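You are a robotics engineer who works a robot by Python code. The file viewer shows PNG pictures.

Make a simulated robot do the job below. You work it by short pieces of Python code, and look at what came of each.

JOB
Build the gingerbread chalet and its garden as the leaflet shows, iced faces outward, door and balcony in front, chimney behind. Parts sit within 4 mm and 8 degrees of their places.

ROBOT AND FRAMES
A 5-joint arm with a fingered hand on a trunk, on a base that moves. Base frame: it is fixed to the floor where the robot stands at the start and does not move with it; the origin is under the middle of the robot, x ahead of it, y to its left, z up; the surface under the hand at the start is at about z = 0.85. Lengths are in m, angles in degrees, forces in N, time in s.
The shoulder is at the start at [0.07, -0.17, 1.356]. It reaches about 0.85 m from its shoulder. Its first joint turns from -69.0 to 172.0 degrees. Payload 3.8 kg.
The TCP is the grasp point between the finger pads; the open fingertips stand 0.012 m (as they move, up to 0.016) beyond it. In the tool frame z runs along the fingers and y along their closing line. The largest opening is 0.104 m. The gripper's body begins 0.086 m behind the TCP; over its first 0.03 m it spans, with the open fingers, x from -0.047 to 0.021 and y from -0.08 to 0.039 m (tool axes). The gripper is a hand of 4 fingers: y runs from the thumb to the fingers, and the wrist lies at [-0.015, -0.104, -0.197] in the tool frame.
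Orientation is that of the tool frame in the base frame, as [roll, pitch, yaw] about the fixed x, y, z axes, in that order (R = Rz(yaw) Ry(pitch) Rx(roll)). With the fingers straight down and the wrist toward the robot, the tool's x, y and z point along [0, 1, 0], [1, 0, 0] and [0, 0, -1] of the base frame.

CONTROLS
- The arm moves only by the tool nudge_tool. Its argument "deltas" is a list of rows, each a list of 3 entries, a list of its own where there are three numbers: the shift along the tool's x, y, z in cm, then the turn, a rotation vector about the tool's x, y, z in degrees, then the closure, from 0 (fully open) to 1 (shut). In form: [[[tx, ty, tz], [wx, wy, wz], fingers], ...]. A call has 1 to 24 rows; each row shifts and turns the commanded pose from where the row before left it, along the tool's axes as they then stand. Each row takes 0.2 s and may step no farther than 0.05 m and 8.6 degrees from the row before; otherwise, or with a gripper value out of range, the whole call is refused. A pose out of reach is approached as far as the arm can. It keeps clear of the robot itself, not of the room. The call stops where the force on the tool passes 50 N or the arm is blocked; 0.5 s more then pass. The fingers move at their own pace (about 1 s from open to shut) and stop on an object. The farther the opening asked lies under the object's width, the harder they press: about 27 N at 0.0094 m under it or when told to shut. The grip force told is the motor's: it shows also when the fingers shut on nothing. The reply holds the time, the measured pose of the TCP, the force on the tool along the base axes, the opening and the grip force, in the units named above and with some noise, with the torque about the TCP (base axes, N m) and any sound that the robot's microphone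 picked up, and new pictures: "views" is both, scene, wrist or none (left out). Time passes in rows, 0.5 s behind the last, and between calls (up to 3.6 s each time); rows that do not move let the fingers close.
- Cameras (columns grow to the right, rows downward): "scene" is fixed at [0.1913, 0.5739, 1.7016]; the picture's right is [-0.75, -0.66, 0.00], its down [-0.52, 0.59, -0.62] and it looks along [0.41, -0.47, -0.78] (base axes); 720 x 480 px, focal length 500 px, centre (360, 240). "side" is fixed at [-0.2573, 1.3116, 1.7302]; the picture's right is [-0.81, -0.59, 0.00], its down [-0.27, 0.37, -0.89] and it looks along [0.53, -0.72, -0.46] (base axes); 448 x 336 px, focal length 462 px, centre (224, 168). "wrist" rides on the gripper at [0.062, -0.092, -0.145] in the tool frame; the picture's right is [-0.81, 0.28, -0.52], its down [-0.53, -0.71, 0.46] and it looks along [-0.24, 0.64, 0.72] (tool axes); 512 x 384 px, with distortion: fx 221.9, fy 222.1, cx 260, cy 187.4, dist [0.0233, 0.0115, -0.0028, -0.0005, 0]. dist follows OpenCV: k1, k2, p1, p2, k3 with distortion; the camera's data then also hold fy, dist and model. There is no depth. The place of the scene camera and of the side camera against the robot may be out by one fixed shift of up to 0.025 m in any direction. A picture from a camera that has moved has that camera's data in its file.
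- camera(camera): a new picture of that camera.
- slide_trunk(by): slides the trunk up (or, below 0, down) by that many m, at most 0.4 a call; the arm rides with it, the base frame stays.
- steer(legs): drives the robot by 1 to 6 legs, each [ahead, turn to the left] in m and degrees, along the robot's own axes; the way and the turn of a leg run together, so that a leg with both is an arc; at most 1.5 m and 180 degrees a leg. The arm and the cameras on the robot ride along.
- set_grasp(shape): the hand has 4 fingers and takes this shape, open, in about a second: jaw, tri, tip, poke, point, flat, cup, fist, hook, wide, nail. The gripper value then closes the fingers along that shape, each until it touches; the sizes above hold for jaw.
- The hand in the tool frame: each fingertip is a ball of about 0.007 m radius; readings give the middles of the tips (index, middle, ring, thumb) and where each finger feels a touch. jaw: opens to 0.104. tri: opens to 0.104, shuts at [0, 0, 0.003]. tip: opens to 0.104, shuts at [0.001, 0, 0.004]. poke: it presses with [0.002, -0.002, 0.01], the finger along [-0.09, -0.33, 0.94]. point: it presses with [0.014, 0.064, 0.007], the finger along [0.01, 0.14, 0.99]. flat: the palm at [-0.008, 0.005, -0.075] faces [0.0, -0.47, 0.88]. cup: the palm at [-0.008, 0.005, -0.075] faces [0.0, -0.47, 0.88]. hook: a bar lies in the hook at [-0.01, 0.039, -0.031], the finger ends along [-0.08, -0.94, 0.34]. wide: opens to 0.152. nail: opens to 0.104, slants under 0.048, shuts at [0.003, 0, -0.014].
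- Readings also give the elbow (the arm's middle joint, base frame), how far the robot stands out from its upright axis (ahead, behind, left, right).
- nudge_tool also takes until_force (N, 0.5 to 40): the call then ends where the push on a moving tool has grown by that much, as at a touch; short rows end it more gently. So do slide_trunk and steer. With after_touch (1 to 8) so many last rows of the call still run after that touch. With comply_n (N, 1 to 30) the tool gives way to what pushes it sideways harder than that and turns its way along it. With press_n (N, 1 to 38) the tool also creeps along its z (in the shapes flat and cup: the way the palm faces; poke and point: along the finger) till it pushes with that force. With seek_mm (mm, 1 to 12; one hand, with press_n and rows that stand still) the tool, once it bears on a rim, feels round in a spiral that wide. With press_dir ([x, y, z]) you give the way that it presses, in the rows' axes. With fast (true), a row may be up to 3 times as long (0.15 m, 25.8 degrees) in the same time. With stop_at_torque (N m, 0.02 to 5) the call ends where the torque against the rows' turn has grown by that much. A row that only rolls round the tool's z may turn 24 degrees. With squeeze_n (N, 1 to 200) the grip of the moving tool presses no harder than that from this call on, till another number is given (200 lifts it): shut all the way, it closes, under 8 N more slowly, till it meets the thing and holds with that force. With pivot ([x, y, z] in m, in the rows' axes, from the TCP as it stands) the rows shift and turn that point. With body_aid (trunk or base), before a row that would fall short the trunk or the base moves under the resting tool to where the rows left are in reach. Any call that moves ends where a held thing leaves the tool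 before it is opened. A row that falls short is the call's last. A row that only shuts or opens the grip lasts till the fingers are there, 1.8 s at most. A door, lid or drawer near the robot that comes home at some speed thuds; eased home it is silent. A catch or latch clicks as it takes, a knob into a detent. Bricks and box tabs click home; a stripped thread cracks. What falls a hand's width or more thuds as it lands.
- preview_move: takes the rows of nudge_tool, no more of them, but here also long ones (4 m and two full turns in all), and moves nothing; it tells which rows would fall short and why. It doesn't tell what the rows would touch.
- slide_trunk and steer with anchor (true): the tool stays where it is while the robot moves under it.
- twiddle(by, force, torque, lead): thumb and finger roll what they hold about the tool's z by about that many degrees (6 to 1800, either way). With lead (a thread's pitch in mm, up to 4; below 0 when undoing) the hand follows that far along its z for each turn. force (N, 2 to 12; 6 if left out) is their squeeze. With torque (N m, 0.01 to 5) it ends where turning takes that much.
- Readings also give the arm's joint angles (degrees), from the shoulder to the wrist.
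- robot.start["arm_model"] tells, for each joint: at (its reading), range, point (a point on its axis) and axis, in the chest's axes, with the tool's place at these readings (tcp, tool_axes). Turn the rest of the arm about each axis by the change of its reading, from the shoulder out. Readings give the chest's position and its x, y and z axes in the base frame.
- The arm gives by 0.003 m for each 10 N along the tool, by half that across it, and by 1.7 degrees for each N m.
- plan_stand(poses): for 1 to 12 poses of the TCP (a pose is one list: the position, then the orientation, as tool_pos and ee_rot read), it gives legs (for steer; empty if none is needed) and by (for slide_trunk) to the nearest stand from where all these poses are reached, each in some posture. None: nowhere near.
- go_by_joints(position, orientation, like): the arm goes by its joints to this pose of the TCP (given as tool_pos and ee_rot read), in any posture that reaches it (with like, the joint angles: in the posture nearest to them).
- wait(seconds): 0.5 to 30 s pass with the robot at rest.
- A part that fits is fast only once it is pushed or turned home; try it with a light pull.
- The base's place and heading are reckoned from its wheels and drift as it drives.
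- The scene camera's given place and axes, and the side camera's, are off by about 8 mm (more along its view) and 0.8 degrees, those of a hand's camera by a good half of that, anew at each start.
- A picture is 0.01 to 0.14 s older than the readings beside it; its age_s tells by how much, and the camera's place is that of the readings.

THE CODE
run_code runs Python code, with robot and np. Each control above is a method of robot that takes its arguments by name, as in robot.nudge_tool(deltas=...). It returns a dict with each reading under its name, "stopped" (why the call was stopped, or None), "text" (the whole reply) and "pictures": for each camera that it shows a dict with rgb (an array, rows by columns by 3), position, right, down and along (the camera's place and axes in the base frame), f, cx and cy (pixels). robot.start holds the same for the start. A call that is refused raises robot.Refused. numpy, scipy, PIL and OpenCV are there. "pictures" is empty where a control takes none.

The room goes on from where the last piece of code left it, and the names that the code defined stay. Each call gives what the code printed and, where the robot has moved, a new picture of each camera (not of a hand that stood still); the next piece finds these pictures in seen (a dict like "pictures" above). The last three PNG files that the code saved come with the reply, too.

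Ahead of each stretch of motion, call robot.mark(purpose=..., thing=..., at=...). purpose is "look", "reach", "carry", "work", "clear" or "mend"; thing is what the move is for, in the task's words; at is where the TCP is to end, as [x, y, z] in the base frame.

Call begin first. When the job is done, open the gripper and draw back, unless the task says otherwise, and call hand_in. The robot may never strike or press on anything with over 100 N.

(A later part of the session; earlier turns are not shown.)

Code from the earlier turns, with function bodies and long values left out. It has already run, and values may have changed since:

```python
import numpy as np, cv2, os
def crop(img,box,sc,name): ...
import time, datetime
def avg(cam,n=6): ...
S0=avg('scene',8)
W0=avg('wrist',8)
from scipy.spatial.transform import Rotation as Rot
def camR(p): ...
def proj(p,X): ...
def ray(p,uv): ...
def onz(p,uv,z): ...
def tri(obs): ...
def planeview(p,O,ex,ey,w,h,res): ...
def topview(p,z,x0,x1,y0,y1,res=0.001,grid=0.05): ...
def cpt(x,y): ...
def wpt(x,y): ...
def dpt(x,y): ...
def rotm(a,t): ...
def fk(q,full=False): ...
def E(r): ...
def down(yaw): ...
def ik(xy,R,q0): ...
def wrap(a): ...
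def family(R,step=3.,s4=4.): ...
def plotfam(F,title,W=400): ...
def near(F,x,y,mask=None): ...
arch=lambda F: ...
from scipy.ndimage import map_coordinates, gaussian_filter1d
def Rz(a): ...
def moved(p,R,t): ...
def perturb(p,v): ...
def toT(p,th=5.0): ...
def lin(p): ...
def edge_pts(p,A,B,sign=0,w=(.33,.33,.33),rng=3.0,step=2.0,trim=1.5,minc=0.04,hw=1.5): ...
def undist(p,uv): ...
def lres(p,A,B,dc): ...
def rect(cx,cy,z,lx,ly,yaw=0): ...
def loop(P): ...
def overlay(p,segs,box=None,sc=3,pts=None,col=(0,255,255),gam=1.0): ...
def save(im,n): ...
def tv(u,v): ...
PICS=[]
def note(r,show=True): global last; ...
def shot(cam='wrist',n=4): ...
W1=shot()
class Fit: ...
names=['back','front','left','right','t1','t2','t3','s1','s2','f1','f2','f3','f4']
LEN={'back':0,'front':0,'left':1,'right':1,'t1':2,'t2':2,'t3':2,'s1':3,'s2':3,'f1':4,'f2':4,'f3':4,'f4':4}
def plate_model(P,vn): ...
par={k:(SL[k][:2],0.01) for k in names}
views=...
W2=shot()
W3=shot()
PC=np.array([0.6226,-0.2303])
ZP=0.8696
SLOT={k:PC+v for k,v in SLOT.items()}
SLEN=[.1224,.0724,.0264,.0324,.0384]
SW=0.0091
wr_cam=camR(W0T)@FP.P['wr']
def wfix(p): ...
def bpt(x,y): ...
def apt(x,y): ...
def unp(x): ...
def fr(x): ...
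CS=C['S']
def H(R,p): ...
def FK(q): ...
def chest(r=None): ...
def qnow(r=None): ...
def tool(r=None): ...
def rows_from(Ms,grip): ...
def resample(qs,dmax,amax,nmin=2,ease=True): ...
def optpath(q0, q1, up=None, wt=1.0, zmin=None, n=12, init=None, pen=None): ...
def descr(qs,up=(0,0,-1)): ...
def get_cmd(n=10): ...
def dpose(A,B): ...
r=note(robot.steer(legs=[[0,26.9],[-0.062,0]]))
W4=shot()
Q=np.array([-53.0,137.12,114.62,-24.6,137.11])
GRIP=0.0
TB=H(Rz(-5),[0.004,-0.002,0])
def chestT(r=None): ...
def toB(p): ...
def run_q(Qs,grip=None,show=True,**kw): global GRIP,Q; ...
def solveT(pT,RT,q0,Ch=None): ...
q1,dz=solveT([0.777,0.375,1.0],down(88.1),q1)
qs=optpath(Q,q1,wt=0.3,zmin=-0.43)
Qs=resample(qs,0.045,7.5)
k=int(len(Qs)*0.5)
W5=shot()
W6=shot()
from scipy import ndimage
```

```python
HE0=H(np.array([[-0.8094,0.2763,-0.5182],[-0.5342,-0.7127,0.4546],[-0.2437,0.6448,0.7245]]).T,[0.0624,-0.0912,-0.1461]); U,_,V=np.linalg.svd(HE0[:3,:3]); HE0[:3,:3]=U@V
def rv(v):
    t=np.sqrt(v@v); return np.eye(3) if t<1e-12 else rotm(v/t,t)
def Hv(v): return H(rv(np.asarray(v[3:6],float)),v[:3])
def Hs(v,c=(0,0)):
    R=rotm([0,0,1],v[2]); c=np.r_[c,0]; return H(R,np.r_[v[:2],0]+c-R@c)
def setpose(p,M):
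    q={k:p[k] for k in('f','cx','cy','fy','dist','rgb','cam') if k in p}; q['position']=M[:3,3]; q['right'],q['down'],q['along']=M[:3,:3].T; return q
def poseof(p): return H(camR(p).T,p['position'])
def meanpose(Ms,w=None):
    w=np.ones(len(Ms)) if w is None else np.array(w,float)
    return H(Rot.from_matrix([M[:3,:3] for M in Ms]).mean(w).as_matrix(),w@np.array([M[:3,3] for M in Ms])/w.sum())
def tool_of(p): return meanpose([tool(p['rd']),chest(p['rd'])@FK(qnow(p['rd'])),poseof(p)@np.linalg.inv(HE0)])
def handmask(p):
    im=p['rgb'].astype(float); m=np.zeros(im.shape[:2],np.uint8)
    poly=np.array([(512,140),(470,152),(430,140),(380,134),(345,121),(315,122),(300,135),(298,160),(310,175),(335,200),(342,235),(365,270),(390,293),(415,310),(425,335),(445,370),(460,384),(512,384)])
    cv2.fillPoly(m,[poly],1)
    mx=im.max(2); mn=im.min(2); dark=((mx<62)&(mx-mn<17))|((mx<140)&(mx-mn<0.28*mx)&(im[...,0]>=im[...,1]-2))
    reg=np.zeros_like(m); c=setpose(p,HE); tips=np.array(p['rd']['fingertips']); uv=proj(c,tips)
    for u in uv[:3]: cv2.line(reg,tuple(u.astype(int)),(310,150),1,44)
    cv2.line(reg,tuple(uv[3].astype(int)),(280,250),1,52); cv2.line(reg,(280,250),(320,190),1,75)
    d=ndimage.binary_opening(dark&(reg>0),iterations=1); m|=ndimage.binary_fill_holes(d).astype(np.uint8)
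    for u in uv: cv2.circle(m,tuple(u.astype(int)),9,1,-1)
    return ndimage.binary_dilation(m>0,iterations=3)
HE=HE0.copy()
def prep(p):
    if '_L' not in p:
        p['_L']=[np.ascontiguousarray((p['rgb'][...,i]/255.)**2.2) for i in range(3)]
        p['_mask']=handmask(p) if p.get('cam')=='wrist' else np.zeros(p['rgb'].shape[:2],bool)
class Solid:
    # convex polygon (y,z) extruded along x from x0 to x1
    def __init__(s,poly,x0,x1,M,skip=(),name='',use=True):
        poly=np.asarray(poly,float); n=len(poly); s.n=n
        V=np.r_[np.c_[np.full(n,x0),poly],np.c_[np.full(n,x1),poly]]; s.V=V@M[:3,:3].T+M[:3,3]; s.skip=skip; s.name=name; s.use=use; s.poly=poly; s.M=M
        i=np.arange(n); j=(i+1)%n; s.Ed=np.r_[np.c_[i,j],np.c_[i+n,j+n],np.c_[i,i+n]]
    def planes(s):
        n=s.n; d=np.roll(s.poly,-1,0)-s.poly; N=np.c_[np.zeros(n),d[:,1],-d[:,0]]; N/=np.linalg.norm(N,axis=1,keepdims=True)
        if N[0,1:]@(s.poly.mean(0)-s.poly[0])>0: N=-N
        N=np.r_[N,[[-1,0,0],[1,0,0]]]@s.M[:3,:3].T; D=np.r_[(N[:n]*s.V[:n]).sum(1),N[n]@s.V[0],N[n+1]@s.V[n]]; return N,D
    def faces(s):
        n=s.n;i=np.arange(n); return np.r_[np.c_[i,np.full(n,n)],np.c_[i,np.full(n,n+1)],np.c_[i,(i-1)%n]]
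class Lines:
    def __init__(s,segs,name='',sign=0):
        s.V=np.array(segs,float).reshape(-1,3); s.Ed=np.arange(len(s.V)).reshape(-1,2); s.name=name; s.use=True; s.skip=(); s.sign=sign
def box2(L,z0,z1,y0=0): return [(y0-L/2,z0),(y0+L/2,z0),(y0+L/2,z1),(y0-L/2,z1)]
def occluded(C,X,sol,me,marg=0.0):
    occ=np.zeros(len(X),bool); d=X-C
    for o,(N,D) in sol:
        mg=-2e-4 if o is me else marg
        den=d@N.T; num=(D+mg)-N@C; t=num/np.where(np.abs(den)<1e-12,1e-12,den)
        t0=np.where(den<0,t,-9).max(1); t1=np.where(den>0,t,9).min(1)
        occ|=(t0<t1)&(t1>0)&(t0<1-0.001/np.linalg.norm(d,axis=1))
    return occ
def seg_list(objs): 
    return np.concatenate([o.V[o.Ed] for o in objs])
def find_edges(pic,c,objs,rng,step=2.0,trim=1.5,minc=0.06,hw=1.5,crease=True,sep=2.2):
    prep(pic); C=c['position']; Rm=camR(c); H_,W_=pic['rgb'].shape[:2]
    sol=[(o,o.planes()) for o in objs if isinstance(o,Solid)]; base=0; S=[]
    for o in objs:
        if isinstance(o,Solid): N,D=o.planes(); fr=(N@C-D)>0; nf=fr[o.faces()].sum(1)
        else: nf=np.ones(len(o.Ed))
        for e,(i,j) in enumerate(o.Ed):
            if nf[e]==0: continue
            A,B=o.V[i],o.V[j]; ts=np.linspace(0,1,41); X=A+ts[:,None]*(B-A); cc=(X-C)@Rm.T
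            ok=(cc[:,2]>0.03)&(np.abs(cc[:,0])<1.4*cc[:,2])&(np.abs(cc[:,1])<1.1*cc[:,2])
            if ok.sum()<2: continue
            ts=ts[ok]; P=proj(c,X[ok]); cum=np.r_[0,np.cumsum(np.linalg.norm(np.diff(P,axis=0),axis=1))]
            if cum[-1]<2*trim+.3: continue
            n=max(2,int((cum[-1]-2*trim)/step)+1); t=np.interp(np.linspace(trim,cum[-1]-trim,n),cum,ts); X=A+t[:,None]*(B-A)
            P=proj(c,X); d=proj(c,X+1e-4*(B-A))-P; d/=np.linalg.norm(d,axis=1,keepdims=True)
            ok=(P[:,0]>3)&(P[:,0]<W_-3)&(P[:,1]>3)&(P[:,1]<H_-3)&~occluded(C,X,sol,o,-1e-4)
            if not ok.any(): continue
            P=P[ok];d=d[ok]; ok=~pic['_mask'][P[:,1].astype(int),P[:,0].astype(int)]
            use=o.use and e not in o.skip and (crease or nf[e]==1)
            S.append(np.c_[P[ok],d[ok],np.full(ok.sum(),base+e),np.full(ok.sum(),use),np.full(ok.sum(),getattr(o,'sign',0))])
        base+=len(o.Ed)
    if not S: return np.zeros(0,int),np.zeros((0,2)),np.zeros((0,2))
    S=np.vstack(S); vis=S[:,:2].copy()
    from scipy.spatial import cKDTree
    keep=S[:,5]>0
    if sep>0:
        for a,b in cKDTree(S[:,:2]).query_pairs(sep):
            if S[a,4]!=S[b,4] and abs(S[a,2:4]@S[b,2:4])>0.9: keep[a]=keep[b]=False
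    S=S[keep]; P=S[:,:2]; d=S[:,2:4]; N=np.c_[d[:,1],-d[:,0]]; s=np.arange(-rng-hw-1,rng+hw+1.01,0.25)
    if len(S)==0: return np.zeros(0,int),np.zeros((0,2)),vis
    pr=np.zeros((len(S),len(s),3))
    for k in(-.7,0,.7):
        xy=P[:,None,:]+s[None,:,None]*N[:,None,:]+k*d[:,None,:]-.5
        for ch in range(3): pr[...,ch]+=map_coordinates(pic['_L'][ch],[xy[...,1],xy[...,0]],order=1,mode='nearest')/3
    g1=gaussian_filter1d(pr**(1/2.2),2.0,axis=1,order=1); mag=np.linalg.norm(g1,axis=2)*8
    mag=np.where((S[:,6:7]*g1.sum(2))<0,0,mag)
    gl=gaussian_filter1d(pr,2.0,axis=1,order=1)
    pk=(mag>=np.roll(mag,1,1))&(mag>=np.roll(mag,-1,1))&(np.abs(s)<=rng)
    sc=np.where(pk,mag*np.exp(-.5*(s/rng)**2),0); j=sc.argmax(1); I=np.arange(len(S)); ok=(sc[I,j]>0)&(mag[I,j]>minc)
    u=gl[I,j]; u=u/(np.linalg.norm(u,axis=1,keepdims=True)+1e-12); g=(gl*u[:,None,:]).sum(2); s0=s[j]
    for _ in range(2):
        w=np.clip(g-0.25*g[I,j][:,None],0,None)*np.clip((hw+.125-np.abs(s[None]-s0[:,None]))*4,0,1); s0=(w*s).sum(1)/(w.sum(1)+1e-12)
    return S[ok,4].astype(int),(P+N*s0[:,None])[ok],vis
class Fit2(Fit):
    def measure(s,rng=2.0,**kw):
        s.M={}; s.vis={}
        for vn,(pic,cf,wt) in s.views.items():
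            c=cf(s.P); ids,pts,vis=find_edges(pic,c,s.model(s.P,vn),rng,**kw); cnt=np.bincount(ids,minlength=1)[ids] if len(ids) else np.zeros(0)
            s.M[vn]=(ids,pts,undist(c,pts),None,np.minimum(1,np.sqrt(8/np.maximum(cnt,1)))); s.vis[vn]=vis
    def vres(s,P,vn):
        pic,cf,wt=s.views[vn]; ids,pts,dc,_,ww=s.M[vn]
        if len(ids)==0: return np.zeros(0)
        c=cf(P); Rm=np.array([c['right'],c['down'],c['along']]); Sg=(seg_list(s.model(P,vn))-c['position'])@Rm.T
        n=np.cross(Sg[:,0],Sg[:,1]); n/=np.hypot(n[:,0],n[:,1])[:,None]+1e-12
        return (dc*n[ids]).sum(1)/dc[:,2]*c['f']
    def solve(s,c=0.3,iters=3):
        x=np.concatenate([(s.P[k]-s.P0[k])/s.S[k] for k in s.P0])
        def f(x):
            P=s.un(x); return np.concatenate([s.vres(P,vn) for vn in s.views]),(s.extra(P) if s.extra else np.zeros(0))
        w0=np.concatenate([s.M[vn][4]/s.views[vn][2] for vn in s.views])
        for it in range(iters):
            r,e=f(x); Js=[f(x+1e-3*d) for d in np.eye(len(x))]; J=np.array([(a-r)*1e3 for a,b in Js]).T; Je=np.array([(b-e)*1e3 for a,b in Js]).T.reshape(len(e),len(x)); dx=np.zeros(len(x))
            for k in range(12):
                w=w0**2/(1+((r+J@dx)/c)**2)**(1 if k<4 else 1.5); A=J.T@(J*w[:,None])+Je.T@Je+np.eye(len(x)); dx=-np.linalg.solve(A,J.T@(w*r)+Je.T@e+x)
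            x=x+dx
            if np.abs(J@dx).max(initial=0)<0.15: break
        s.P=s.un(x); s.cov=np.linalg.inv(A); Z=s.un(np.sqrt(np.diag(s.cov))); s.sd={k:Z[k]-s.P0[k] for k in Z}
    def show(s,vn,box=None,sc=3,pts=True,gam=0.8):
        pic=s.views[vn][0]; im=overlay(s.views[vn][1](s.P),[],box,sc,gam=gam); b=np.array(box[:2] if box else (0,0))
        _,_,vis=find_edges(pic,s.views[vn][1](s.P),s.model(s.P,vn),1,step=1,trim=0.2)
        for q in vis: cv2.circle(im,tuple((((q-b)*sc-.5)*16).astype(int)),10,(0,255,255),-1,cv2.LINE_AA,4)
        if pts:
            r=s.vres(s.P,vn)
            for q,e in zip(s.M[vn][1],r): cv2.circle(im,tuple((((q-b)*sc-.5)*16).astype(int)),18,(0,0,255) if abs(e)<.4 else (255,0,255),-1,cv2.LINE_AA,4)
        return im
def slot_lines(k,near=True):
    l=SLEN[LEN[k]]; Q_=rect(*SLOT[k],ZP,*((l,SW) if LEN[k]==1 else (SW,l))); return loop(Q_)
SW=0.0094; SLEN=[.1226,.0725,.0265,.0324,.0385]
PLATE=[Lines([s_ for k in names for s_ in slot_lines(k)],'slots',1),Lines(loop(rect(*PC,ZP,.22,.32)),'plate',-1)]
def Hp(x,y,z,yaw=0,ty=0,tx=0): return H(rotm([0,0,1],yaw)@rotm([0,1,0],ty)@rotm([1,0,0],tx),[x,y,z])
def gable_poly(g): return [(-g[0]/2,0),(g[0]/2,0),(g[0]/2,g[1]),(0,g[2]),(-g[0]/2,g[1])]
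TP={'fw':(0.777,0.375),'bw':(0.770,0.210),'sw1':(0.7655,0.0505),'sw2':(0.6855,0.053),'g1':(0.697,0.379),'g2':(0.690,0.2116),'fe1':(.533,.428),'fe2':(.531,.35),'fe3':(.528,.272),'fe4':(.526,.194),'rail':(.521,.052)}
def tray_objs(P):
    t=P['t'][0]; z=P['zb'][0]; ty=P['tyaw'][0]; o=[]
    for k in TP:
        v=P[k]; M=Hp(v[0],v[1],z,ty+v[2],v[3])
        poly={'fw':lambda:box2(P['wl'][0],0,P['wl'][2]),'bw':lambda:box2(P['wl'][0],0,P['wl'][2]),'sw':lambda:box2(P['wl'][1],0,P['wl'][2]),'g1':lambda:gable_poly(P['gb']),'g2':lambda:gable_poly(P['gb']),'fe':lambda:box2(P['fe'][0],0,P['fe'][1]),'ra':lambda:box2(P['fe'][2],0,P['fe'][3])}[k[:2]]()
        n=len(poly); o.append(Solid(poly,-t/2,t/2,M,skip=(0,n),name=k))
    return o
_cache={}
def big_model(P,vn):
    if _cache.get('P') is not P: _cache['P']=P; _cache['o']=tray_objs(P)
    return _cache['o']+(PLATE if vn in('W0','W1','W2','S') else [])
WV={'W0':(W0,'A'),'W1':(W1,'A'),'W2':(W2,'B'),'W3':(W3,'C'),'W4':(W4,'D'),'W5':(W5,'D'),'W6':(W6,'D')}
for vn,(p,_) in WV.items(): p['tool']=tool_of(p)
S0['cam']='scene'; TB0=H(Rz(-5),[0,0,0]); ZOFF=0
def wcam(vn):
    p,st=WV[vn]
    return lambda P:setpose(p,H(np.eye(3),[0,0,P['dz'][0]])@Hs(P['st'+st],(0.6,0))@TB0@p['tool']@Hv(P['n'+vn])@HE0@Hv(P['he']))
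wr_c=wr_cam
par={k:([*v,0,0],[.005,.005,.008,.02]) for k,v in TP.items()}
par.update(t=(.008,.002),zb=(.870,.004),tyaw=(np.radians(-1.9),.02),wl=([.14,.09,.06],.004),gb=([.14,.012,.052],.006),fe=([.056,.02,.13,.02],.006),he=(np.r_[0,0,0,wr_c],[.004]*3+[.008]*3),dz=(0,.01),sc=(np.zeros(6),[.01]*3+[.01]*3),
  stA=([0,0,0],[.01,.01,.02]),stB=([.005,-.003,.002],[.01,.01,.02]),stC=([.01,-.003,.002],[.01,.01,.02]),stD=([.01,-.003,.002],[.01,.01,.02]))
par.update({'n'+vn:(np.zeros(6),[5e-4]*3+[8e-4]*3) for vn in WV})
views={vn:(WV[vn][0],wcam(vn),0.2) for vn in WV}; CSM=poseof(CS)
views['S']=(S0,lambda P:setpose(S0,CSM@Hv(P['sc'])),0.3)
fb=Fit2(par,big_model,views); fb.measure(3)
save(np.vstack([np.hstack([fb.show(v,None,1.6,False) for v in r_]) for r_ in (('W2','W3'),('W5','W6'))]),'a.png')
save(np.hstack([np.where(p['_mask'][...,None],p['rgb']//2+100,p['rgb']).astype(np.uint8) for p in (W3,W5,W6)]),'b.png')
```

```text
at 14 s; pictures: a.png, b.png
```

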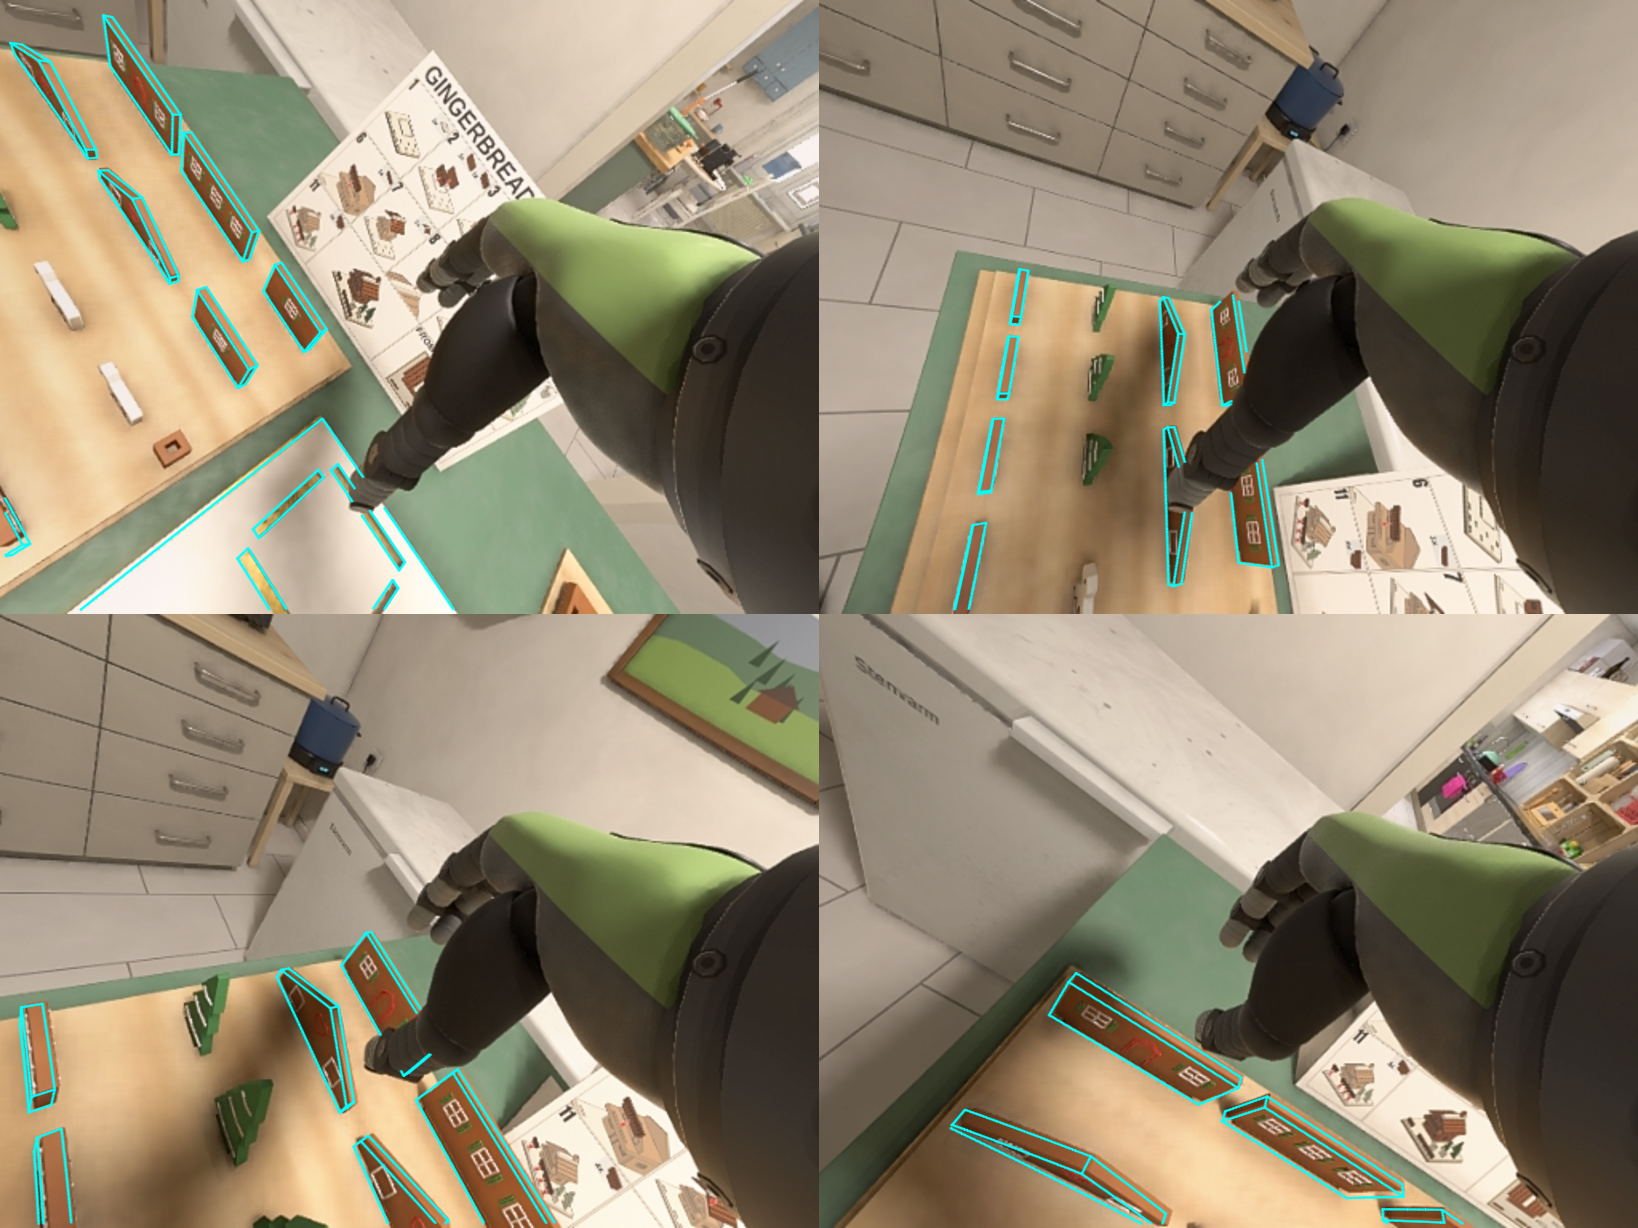

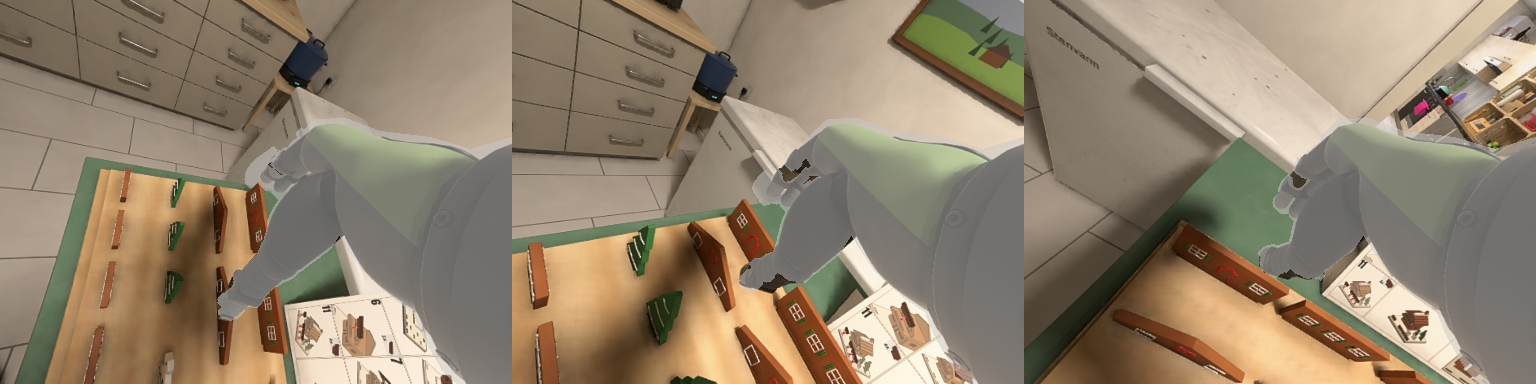

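```python
t0=time.time()
fb.run((4,),crease=False,sep=0); fb.run((3,),crease=False); fb.run((2,1.2,1.0)); fb.report([k for k in fb.P if k[0]!='n']); print(time.time()-t0)
print({k:(fb.P[k]*1000).round(1) for k in fb.P if k[0]=='n'})
save(fb.show('W6',(70,200,420,384),4.5),'a.png'); save(fb.show('W5',(0,180,370,384),4.3),'b.png'); save(np.hstack([fb.show('W2',(0,0,280,384),3),fb.show('W3',(60,0,320,384),3)]),'c.png')
```

```text
fw [ 0.7748  0.3761 -0.0002  0.0022] +- [0.0004 0.0004 0.0027 0.003 ]
bw [ 0.7699  0.2113  0.0001 -0.0041] +- [0.0003 0.0003 0.0026 0.0025]
sw1 [ 0.7652  0.0515  0.0006 -0.0077] +- [0.0002 0.0002 0.0032 0.0028]
sw2 [ 0.6851  0.054   0.0009 -0.002 ] +- [0.0002 0.0002 0.003  0.0033]
g1 [0.6952 0.3784 0.0005 0.0003] +- [0.0003 0.0004 0.0026 0.003 ]
g2 [ 0.69    0.2138  0.0006 -0.002 ] +- [0.0003 0.0003 0.0027 0.004 ]
fe1 [ 0.5317  0.4288 -0.0008  0.0025] +- [0.0004 0.0004 0.0031 0.0056]
fe2 [0.5293 0.3508 0.0009 0.012 ] +- [0.0003 0.0004 0.0034 0.0069]
fe3 [ 0.527   0.2732 -0.0019  0.006 ] +- [0.0005 0.0004 0.0054 0.0185]
fe4 [ 0.5244  0.1956 -0.0026  0.0059] +- [0.0005 0.0004 0.0054 0.0186]
rail [ 0.5198  0.0545  0.0026 -0.0107] +- [0.0004 0.0003 0.0041 0.0145]
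t [0.0078] +- [0.]
zb [0.8711] +- [0.0003]
tyaw [-0.0296] +- [0.0026]
wl [0.1392 0.0892 0.0604] +- [0.0002 0.0002 0.0002]
gb [0.1394 0.0148 0.0491] +- [0.0002 0.0003 0.0003]
fe [0.0557 0.022  0.1206 0.0224] +- [0.0001 0.0003 0.0005 0.0006]
he [ 0.0004  0.003  -0.0011  0.0048  0.0055  0.0006] +- [0.0014 0.0015 0.0015 0.0019 0.0017 0.0024]
dz [0.0007] +- [0.0023]
sc [-0.0008  0.0096  0.0029  0.0087  0.0006  0.0004] +- [0.0011 0.0013 0.0009 0.0012 0.001  0.0008]
stA [ 0.0051  0.     -0.0057] +- [0.0018 0.0013 0.0034]
stB [ 0.006   0.0011 -0.0025] +- [0.0012 0.0008 0.0035]
stC [ 0.008   0.001  -0.0017] +- [0.0008 0.0009 0.0035]
stD [ 0.0072  0.0015 -0.0012] +- [0.001  0.0006 0.0035]
{'W0': (775, 0.1), 'W1': (773, 0.1), 'W2': (875, 0.14), 'W3': (373, 0.13), 'W4': (180, 0.17), 'W5': (501, 0.14), 'W6': (481, 0.15), 'S': (1148, 0.19)}
5.274947166442871
{'nW0': array([-0.3,  0.5,  0. , -0.2,  0.1,  0. ]), 'nW1': array([ 0.3, -0.5,  0.2,  0.1,  0.8, -0. ]), 'nW2': array([ 0. ,  0. , -0.5, -0.1, -0.5,  0. ]), 'nW3': array([ 0. ,  0. ,  0.5, -0.3,  0.2,  0. ]), 'nW4': array([-0.1, -0. , -0.1,  0.2, -0.1,  0.1]), 'nW5': array([ 0.2,  0. , -0. ,  0.4, -0.1, -0.8]), 'nW6': array([-0.1, -0.1, -0. , -0.1, -0.4,  0.6])}
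at 14 s; pictures: a.png, b.png, c.png
```

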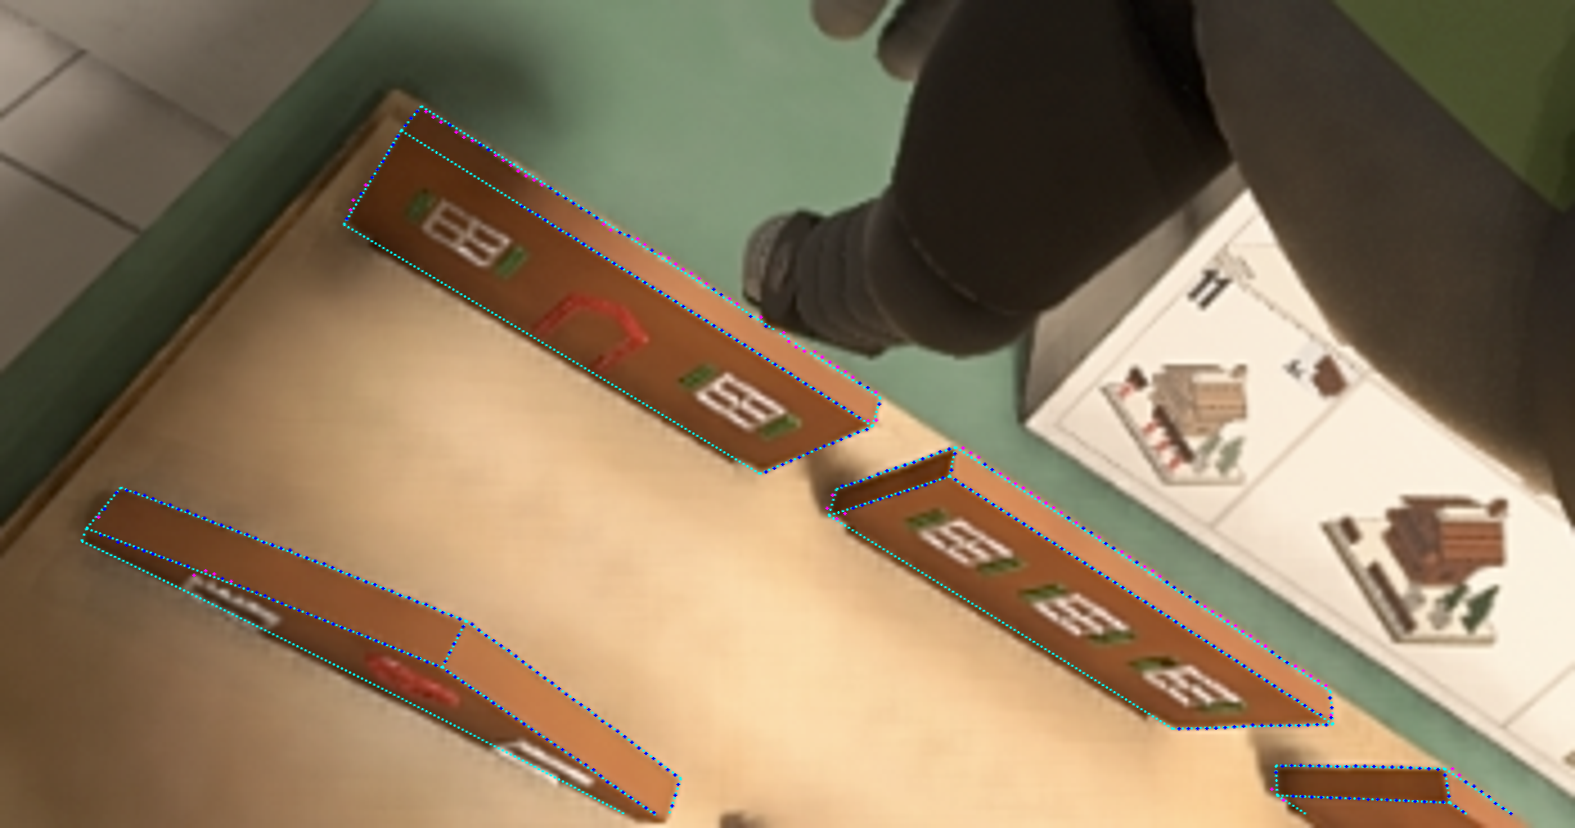

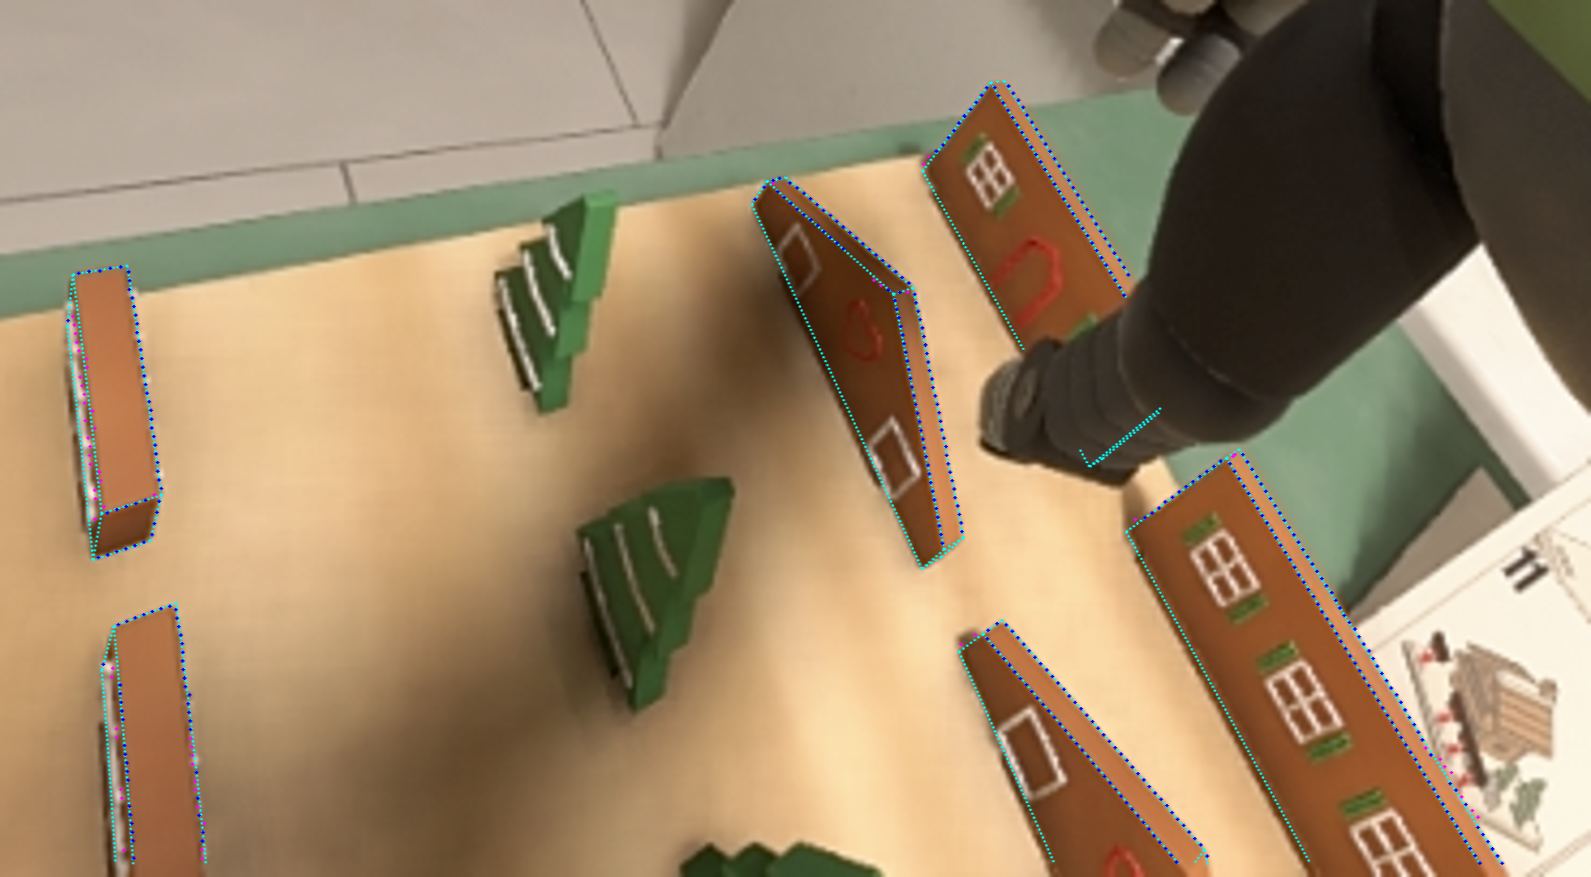

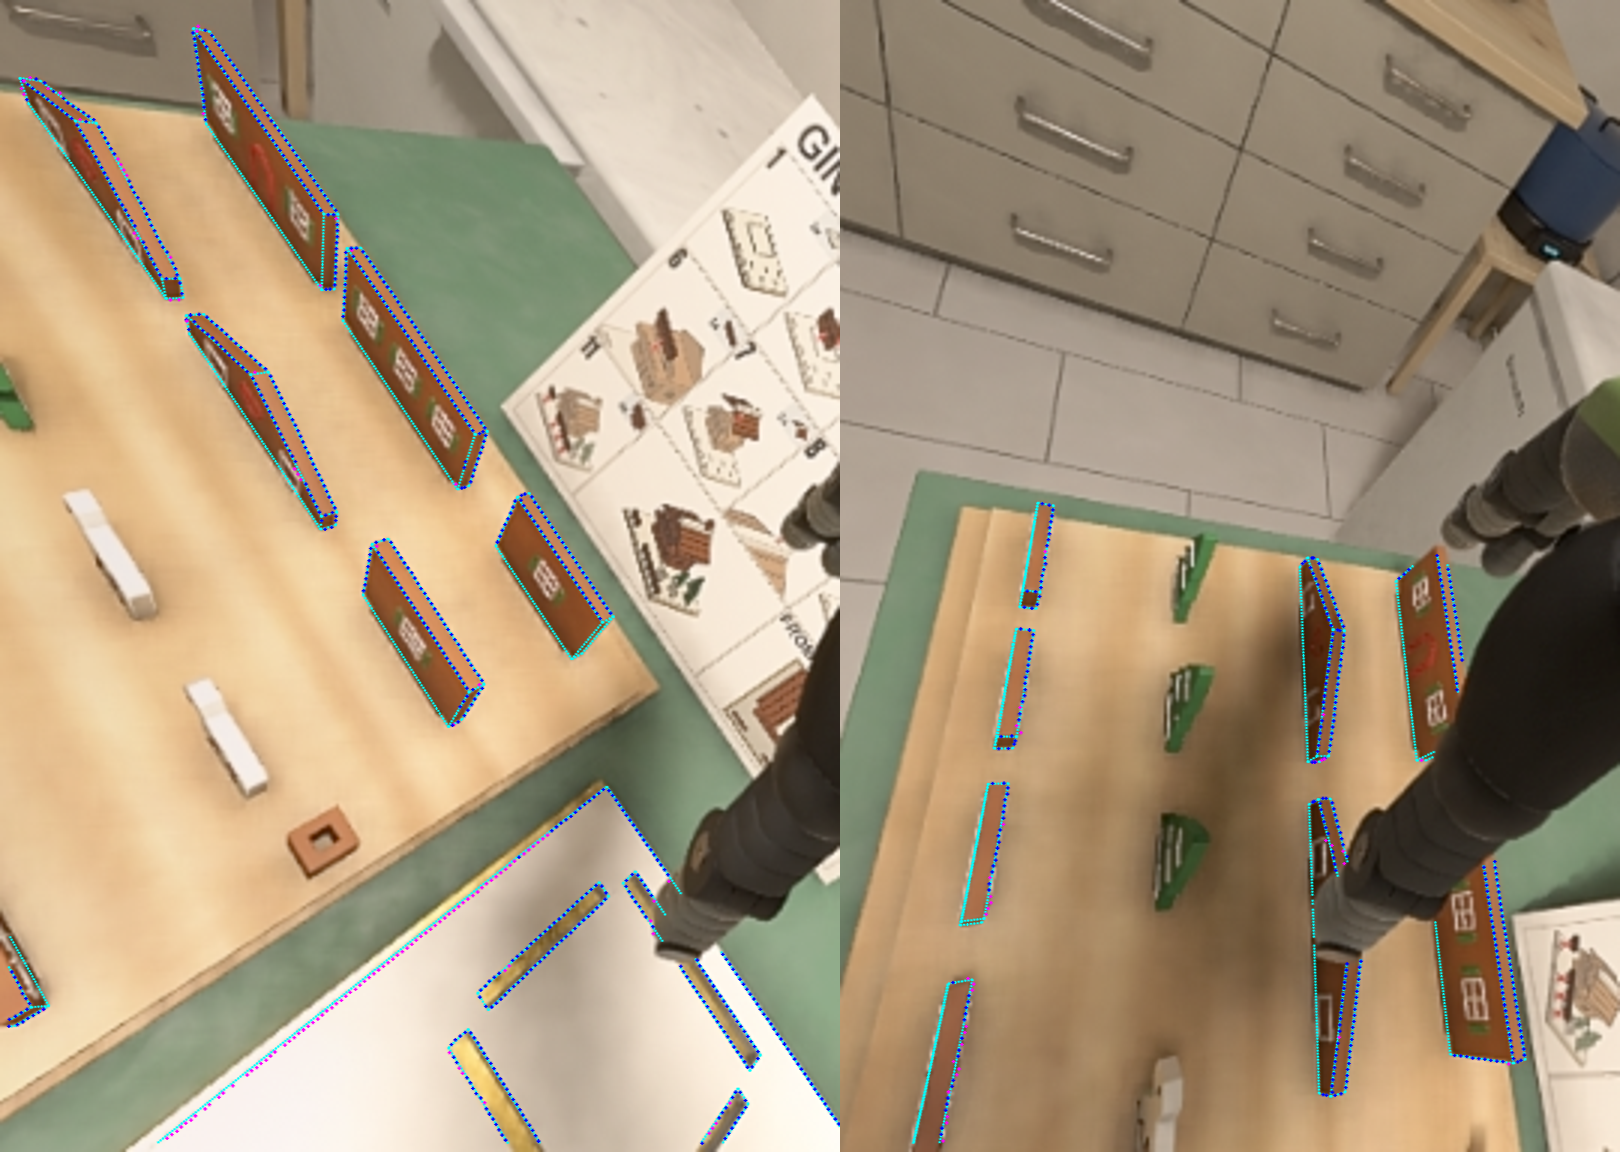

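```python
PB={k:v.copy() for k,v in fb.P.items()}; HE=HE0@Hv(PB['he']); CSM=CSM@Hv(PB['sc'])
TB=H(np.eye(3),[0,0,PB['dz'][0]])@Hs(PB['stD'],(0.6,0))@TB0
TH=0.008; TYAW=PB['tyaw'][0]; ZB=PB['zb'][0]
SHAPE={'fw':[box2(.14,0,.06)],'bw':[box2(.14,0,.06)],'sw1':[box2(.09,0,.06)],'sw2':[box2(.09,0,.06)],'g1':[gable_poly([.14,.015,.0493])],'g2':[gable_poly([.14,.015,.0493])],'rail':[box2(.12,0,.022)]}
for k in('fe1','fe2','fe3','fe4'): SHAPE[k]=[box2(.056,0,.022)]
POSE={k:Hp(PB[k][0],PB[k][1],ZB,TYAW) for k in TP}
def part_objs(k,M,held=False):
    return [Solid(poly,-TH/2,TH/2,M,skip=() if held else (0,len(poly)),name=k) for poly in SHAPE[k]]
MT=poseof(fb.views['W6'][1](fb.P))@np.linalg.inv(HE)   # tool pose in T
CE=MT@np.linalg.inv(FK(Q))                              # effective chest pose in T
def trunk_left(): return last['trunk travel left (down, up)']
def trunk(by,show=True,**kw):
    global CE
    t0=last['chest position'][2]; l0=trunk_left()[1]; r=note(robot.slide_trunk(by=float(by),**kw),show)
    d=by if r['stopped'] is None else (l0-trunk_left()[1])
    CE=H(np.eye(3),[0,0,d])@CE
    if r['stopped']: print('  stopped:',r['stopped'],'moved',round(d,4))
    return r
def toolT(): return CE@FK(Q)
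def solveM(M,q0=None,Ce=None):
    Ce=CE if Ce is None else Ce; L=np.linalg.inv(Ce)@M; q=Q if q0 is None else q0; dz=0
    for _ in range(2):
        L=np.linalg.inv(H(np.eye(3),[0,0,dz])@Ce)@M; q,e,z=ik(L[:3,3],L[:3,:3],q); dz+=L[2,3]-z
    assert e<0.02,('no ik',e,q)
    return q,dz
DOWN0=H(down(90),[0,0,0])
def grasp(k,zg,y=0,phi=0,rev=False,x=0): # tool pose in the part frame
    return H(down(270 if rev else 90)@rotm([0,1,0],np.radians(phi)),[x,y,zg])
Mg=POSE['fw']@grasp('fw',0.048); q,dz=solveM(Mg); print(q,dz,toolT()[:3,3])
robot.mark(purpose='reach',thing='front wall',at=toB(Mg[:3,3]))
run_q(resample([Q,q],0.03,5)); W7=shot(); print(toolT()[:3,3])
```

```text
[ 33.5507  42.1754  36.2831 -62.0702  67.5694] -0.07270411922147679 [0.7674 0.3792 1.0285]
16.0 | None | [0.7329, 0.4402, 0.9932] | [180.0, 0.1, 93.3] | [0.1, 0.1, 0.2] | 0.0385 | 0.1 | [33.6, 42.1, 0.0, 36.3, 0.0, -62.2, 67.6] | [0.0876, -0.0608, 92.7] | [0.0891, -0.0625, 1.456]
  joints-cmd [ 0.05 -0.08  0.02 -0.13  0.03]
[0.7748 0.3761 0.9918]
at 16 s; pictures: scene, wrist, side
```

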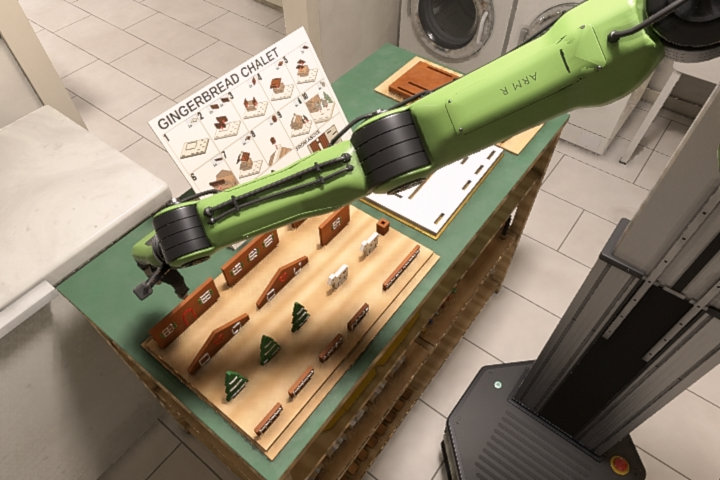

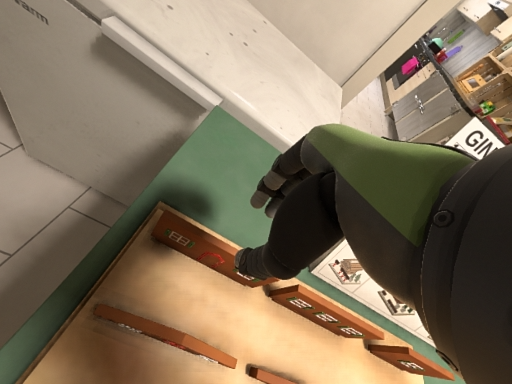

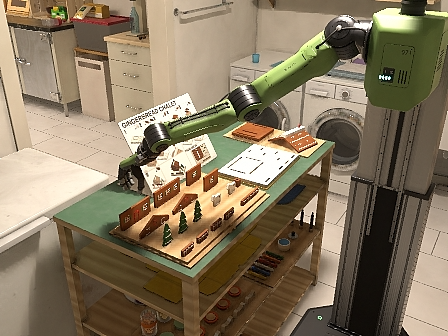

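```python
HELD=None; EXTRA=[]; LOCS=[]; STAND=0
def world_objs(plate=True):
    o=[s_ for k in POSE if k!=HELD for s_ in part_objs(k,POSE[k])]
    if plate:
        used=[k for k in names if k not in FILLED]
        o+=[Lines([s_ for k in used for s_ in slot_lines(k)],'slots',1)] if used else []
        o+=[PLATE[1]]
    return o+EXTRA
FILLED=set()
def localize(p,sxy=0.002,syaw=0.004,rngs=(3,1.5,1.0),show=None,update=True,held=None,verbose=True):
    global TB,CE,LF
    p['tool']=tool_of(p); M0=TB@p['tool']; c=M0[:3,3]; objs=world_objs()
    def Mt(P): v=P['d']; R=rv(v[3:]); return H(R@M0[:3,:3],c+v[:3])
    par={'d':(np.zeros(6),[sxy,sxy,8e-4,1.5e-3,1.5e-3,syaw])}
    if held is not None:
        ho=part_objs(HELD,np.eye(4),True)
        def model(P,vn):
            hs=part_objs(HELD,Mt(P)@held,True)
            for s_ in hs: s_.use=False
            return objs+hs
    else: model=lambda P,vn:objs
    LF=Fit2(par,model,{'W':(p,lambda P:setpose(p,Mt(P)@HE),0.2)})
    for g in rngs: LF.run((g,),crease=g<2.5)
    M=Mt(LF.P); p['MT']=M; p['stand']=STAND; p['map']=(dict(POSE),HELD,set(FILLED))
    r=LF.vres(LF.P,'W')
    if verbose: print('loc d(mm,mrad)',(LF.P['d']*1000).round(1),'sd',(LF.sd['d']*1000).round(1),'n',len(r),'res %.2f'%(np.median(np.abs(r))*1.48),'inl %.2f'%np.mean(np.abs(r)<.4),'| vs plan',dpose(toolT(),M),'tcp',M[:3,3].round(4))
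    if update:
        d=LF.P['d']; TB=Hs([d[0],d[1],d[5]],c[:2])@TB; CE=M@np.linalg.inv(FK(Q))
    if show: save(LF.show('W',*((None,3) if show is True else show)),'a.png')
    return M
localize(W7,show=True)
print(dpose(toolT(),Mg))
```

```text
loc d(mm,mrad) [-0.5  0.2 -0.8 -0.3 -0.1  1.2] sd [0.1 0.1 0.1 0.6 1.1 0.2] n 493 res 0.23 inl 0.85 | vs plan [-0.11  0.18  1.24 -0.1  -0.05  0.1 ] tcp [0.7747 0.3763 0.9931]
[  0.11  -0.18 -73.95   0.1    0.05  -0.1 ]
at 16 s; pictures: a.png
```

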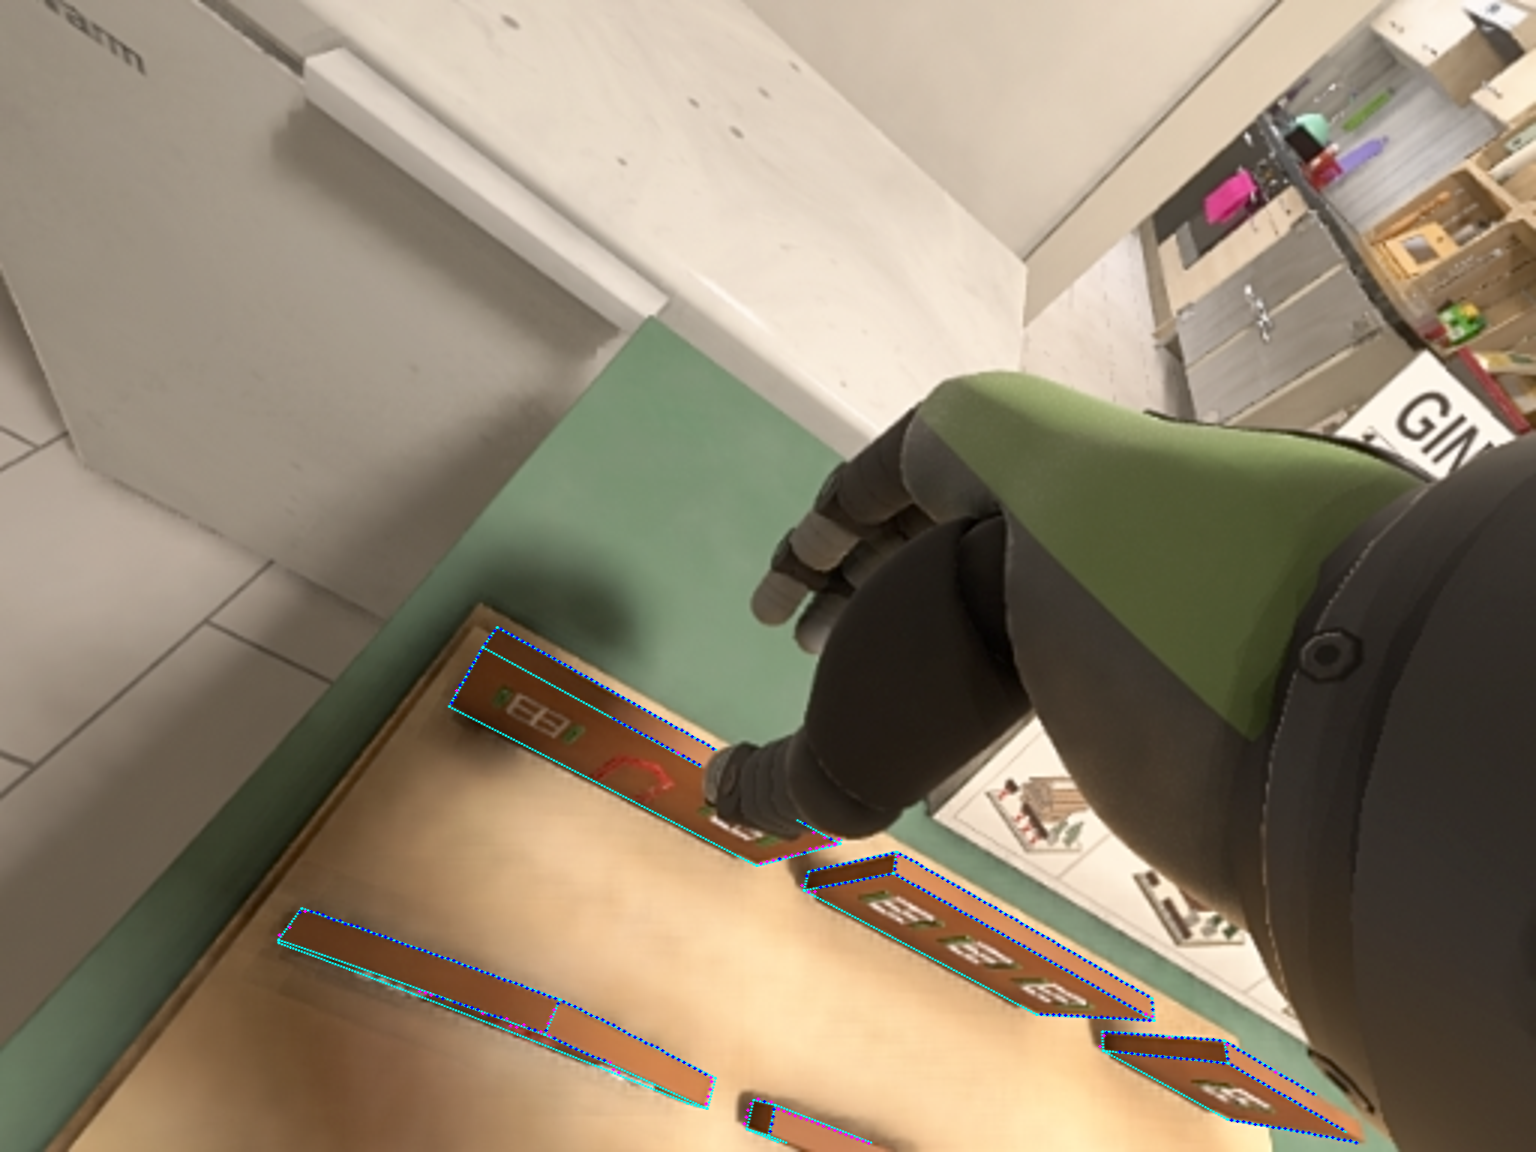

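```python
trunk(-0.074,until_force=6)
W8=shot(); localize(W8,show=((60,120,460,384),3.8)); print(dpose(toolT(),Mg)); print(last['fingertips'])
```

```text
21.0 | None | [0.7323, 0.4393, 0.9187] | [180.0, 0.1, 93.3] | [1.0, 0.7, 0.1] | 0.0385 | 0.1 | [33.6, 42.1, 0.0, 35.9, 0.0, -61.8, 67.7] | [0.0876, -0.0608, 92.7] | [0.0892, -0.0621, 1.3828]
loc d(mm,mrad) [ 0.5 -0.2  0.5 -1.3  2.1  1.1] sd [0.  0.  0.1 0.7 1.  0.2] n 421 res 0.38 inl 0.64 | vs plan [ 0.53 -0.75  0.43 -0.03  0.13  0.02] tcp [0.7752 0.3755 0.9195]
[-0.42  0.57 -0.38  0.13 -0.08 -0.12]
[[0.006, 0.0276, 0.0046], [-0.0114, 0.0274, 0.0041], [-0.0269, 0.0286, 0.0003], [0.0001, -0.0274, 0.0028]]
at 21 s; pictures: scene, wrist, side, a.png
```

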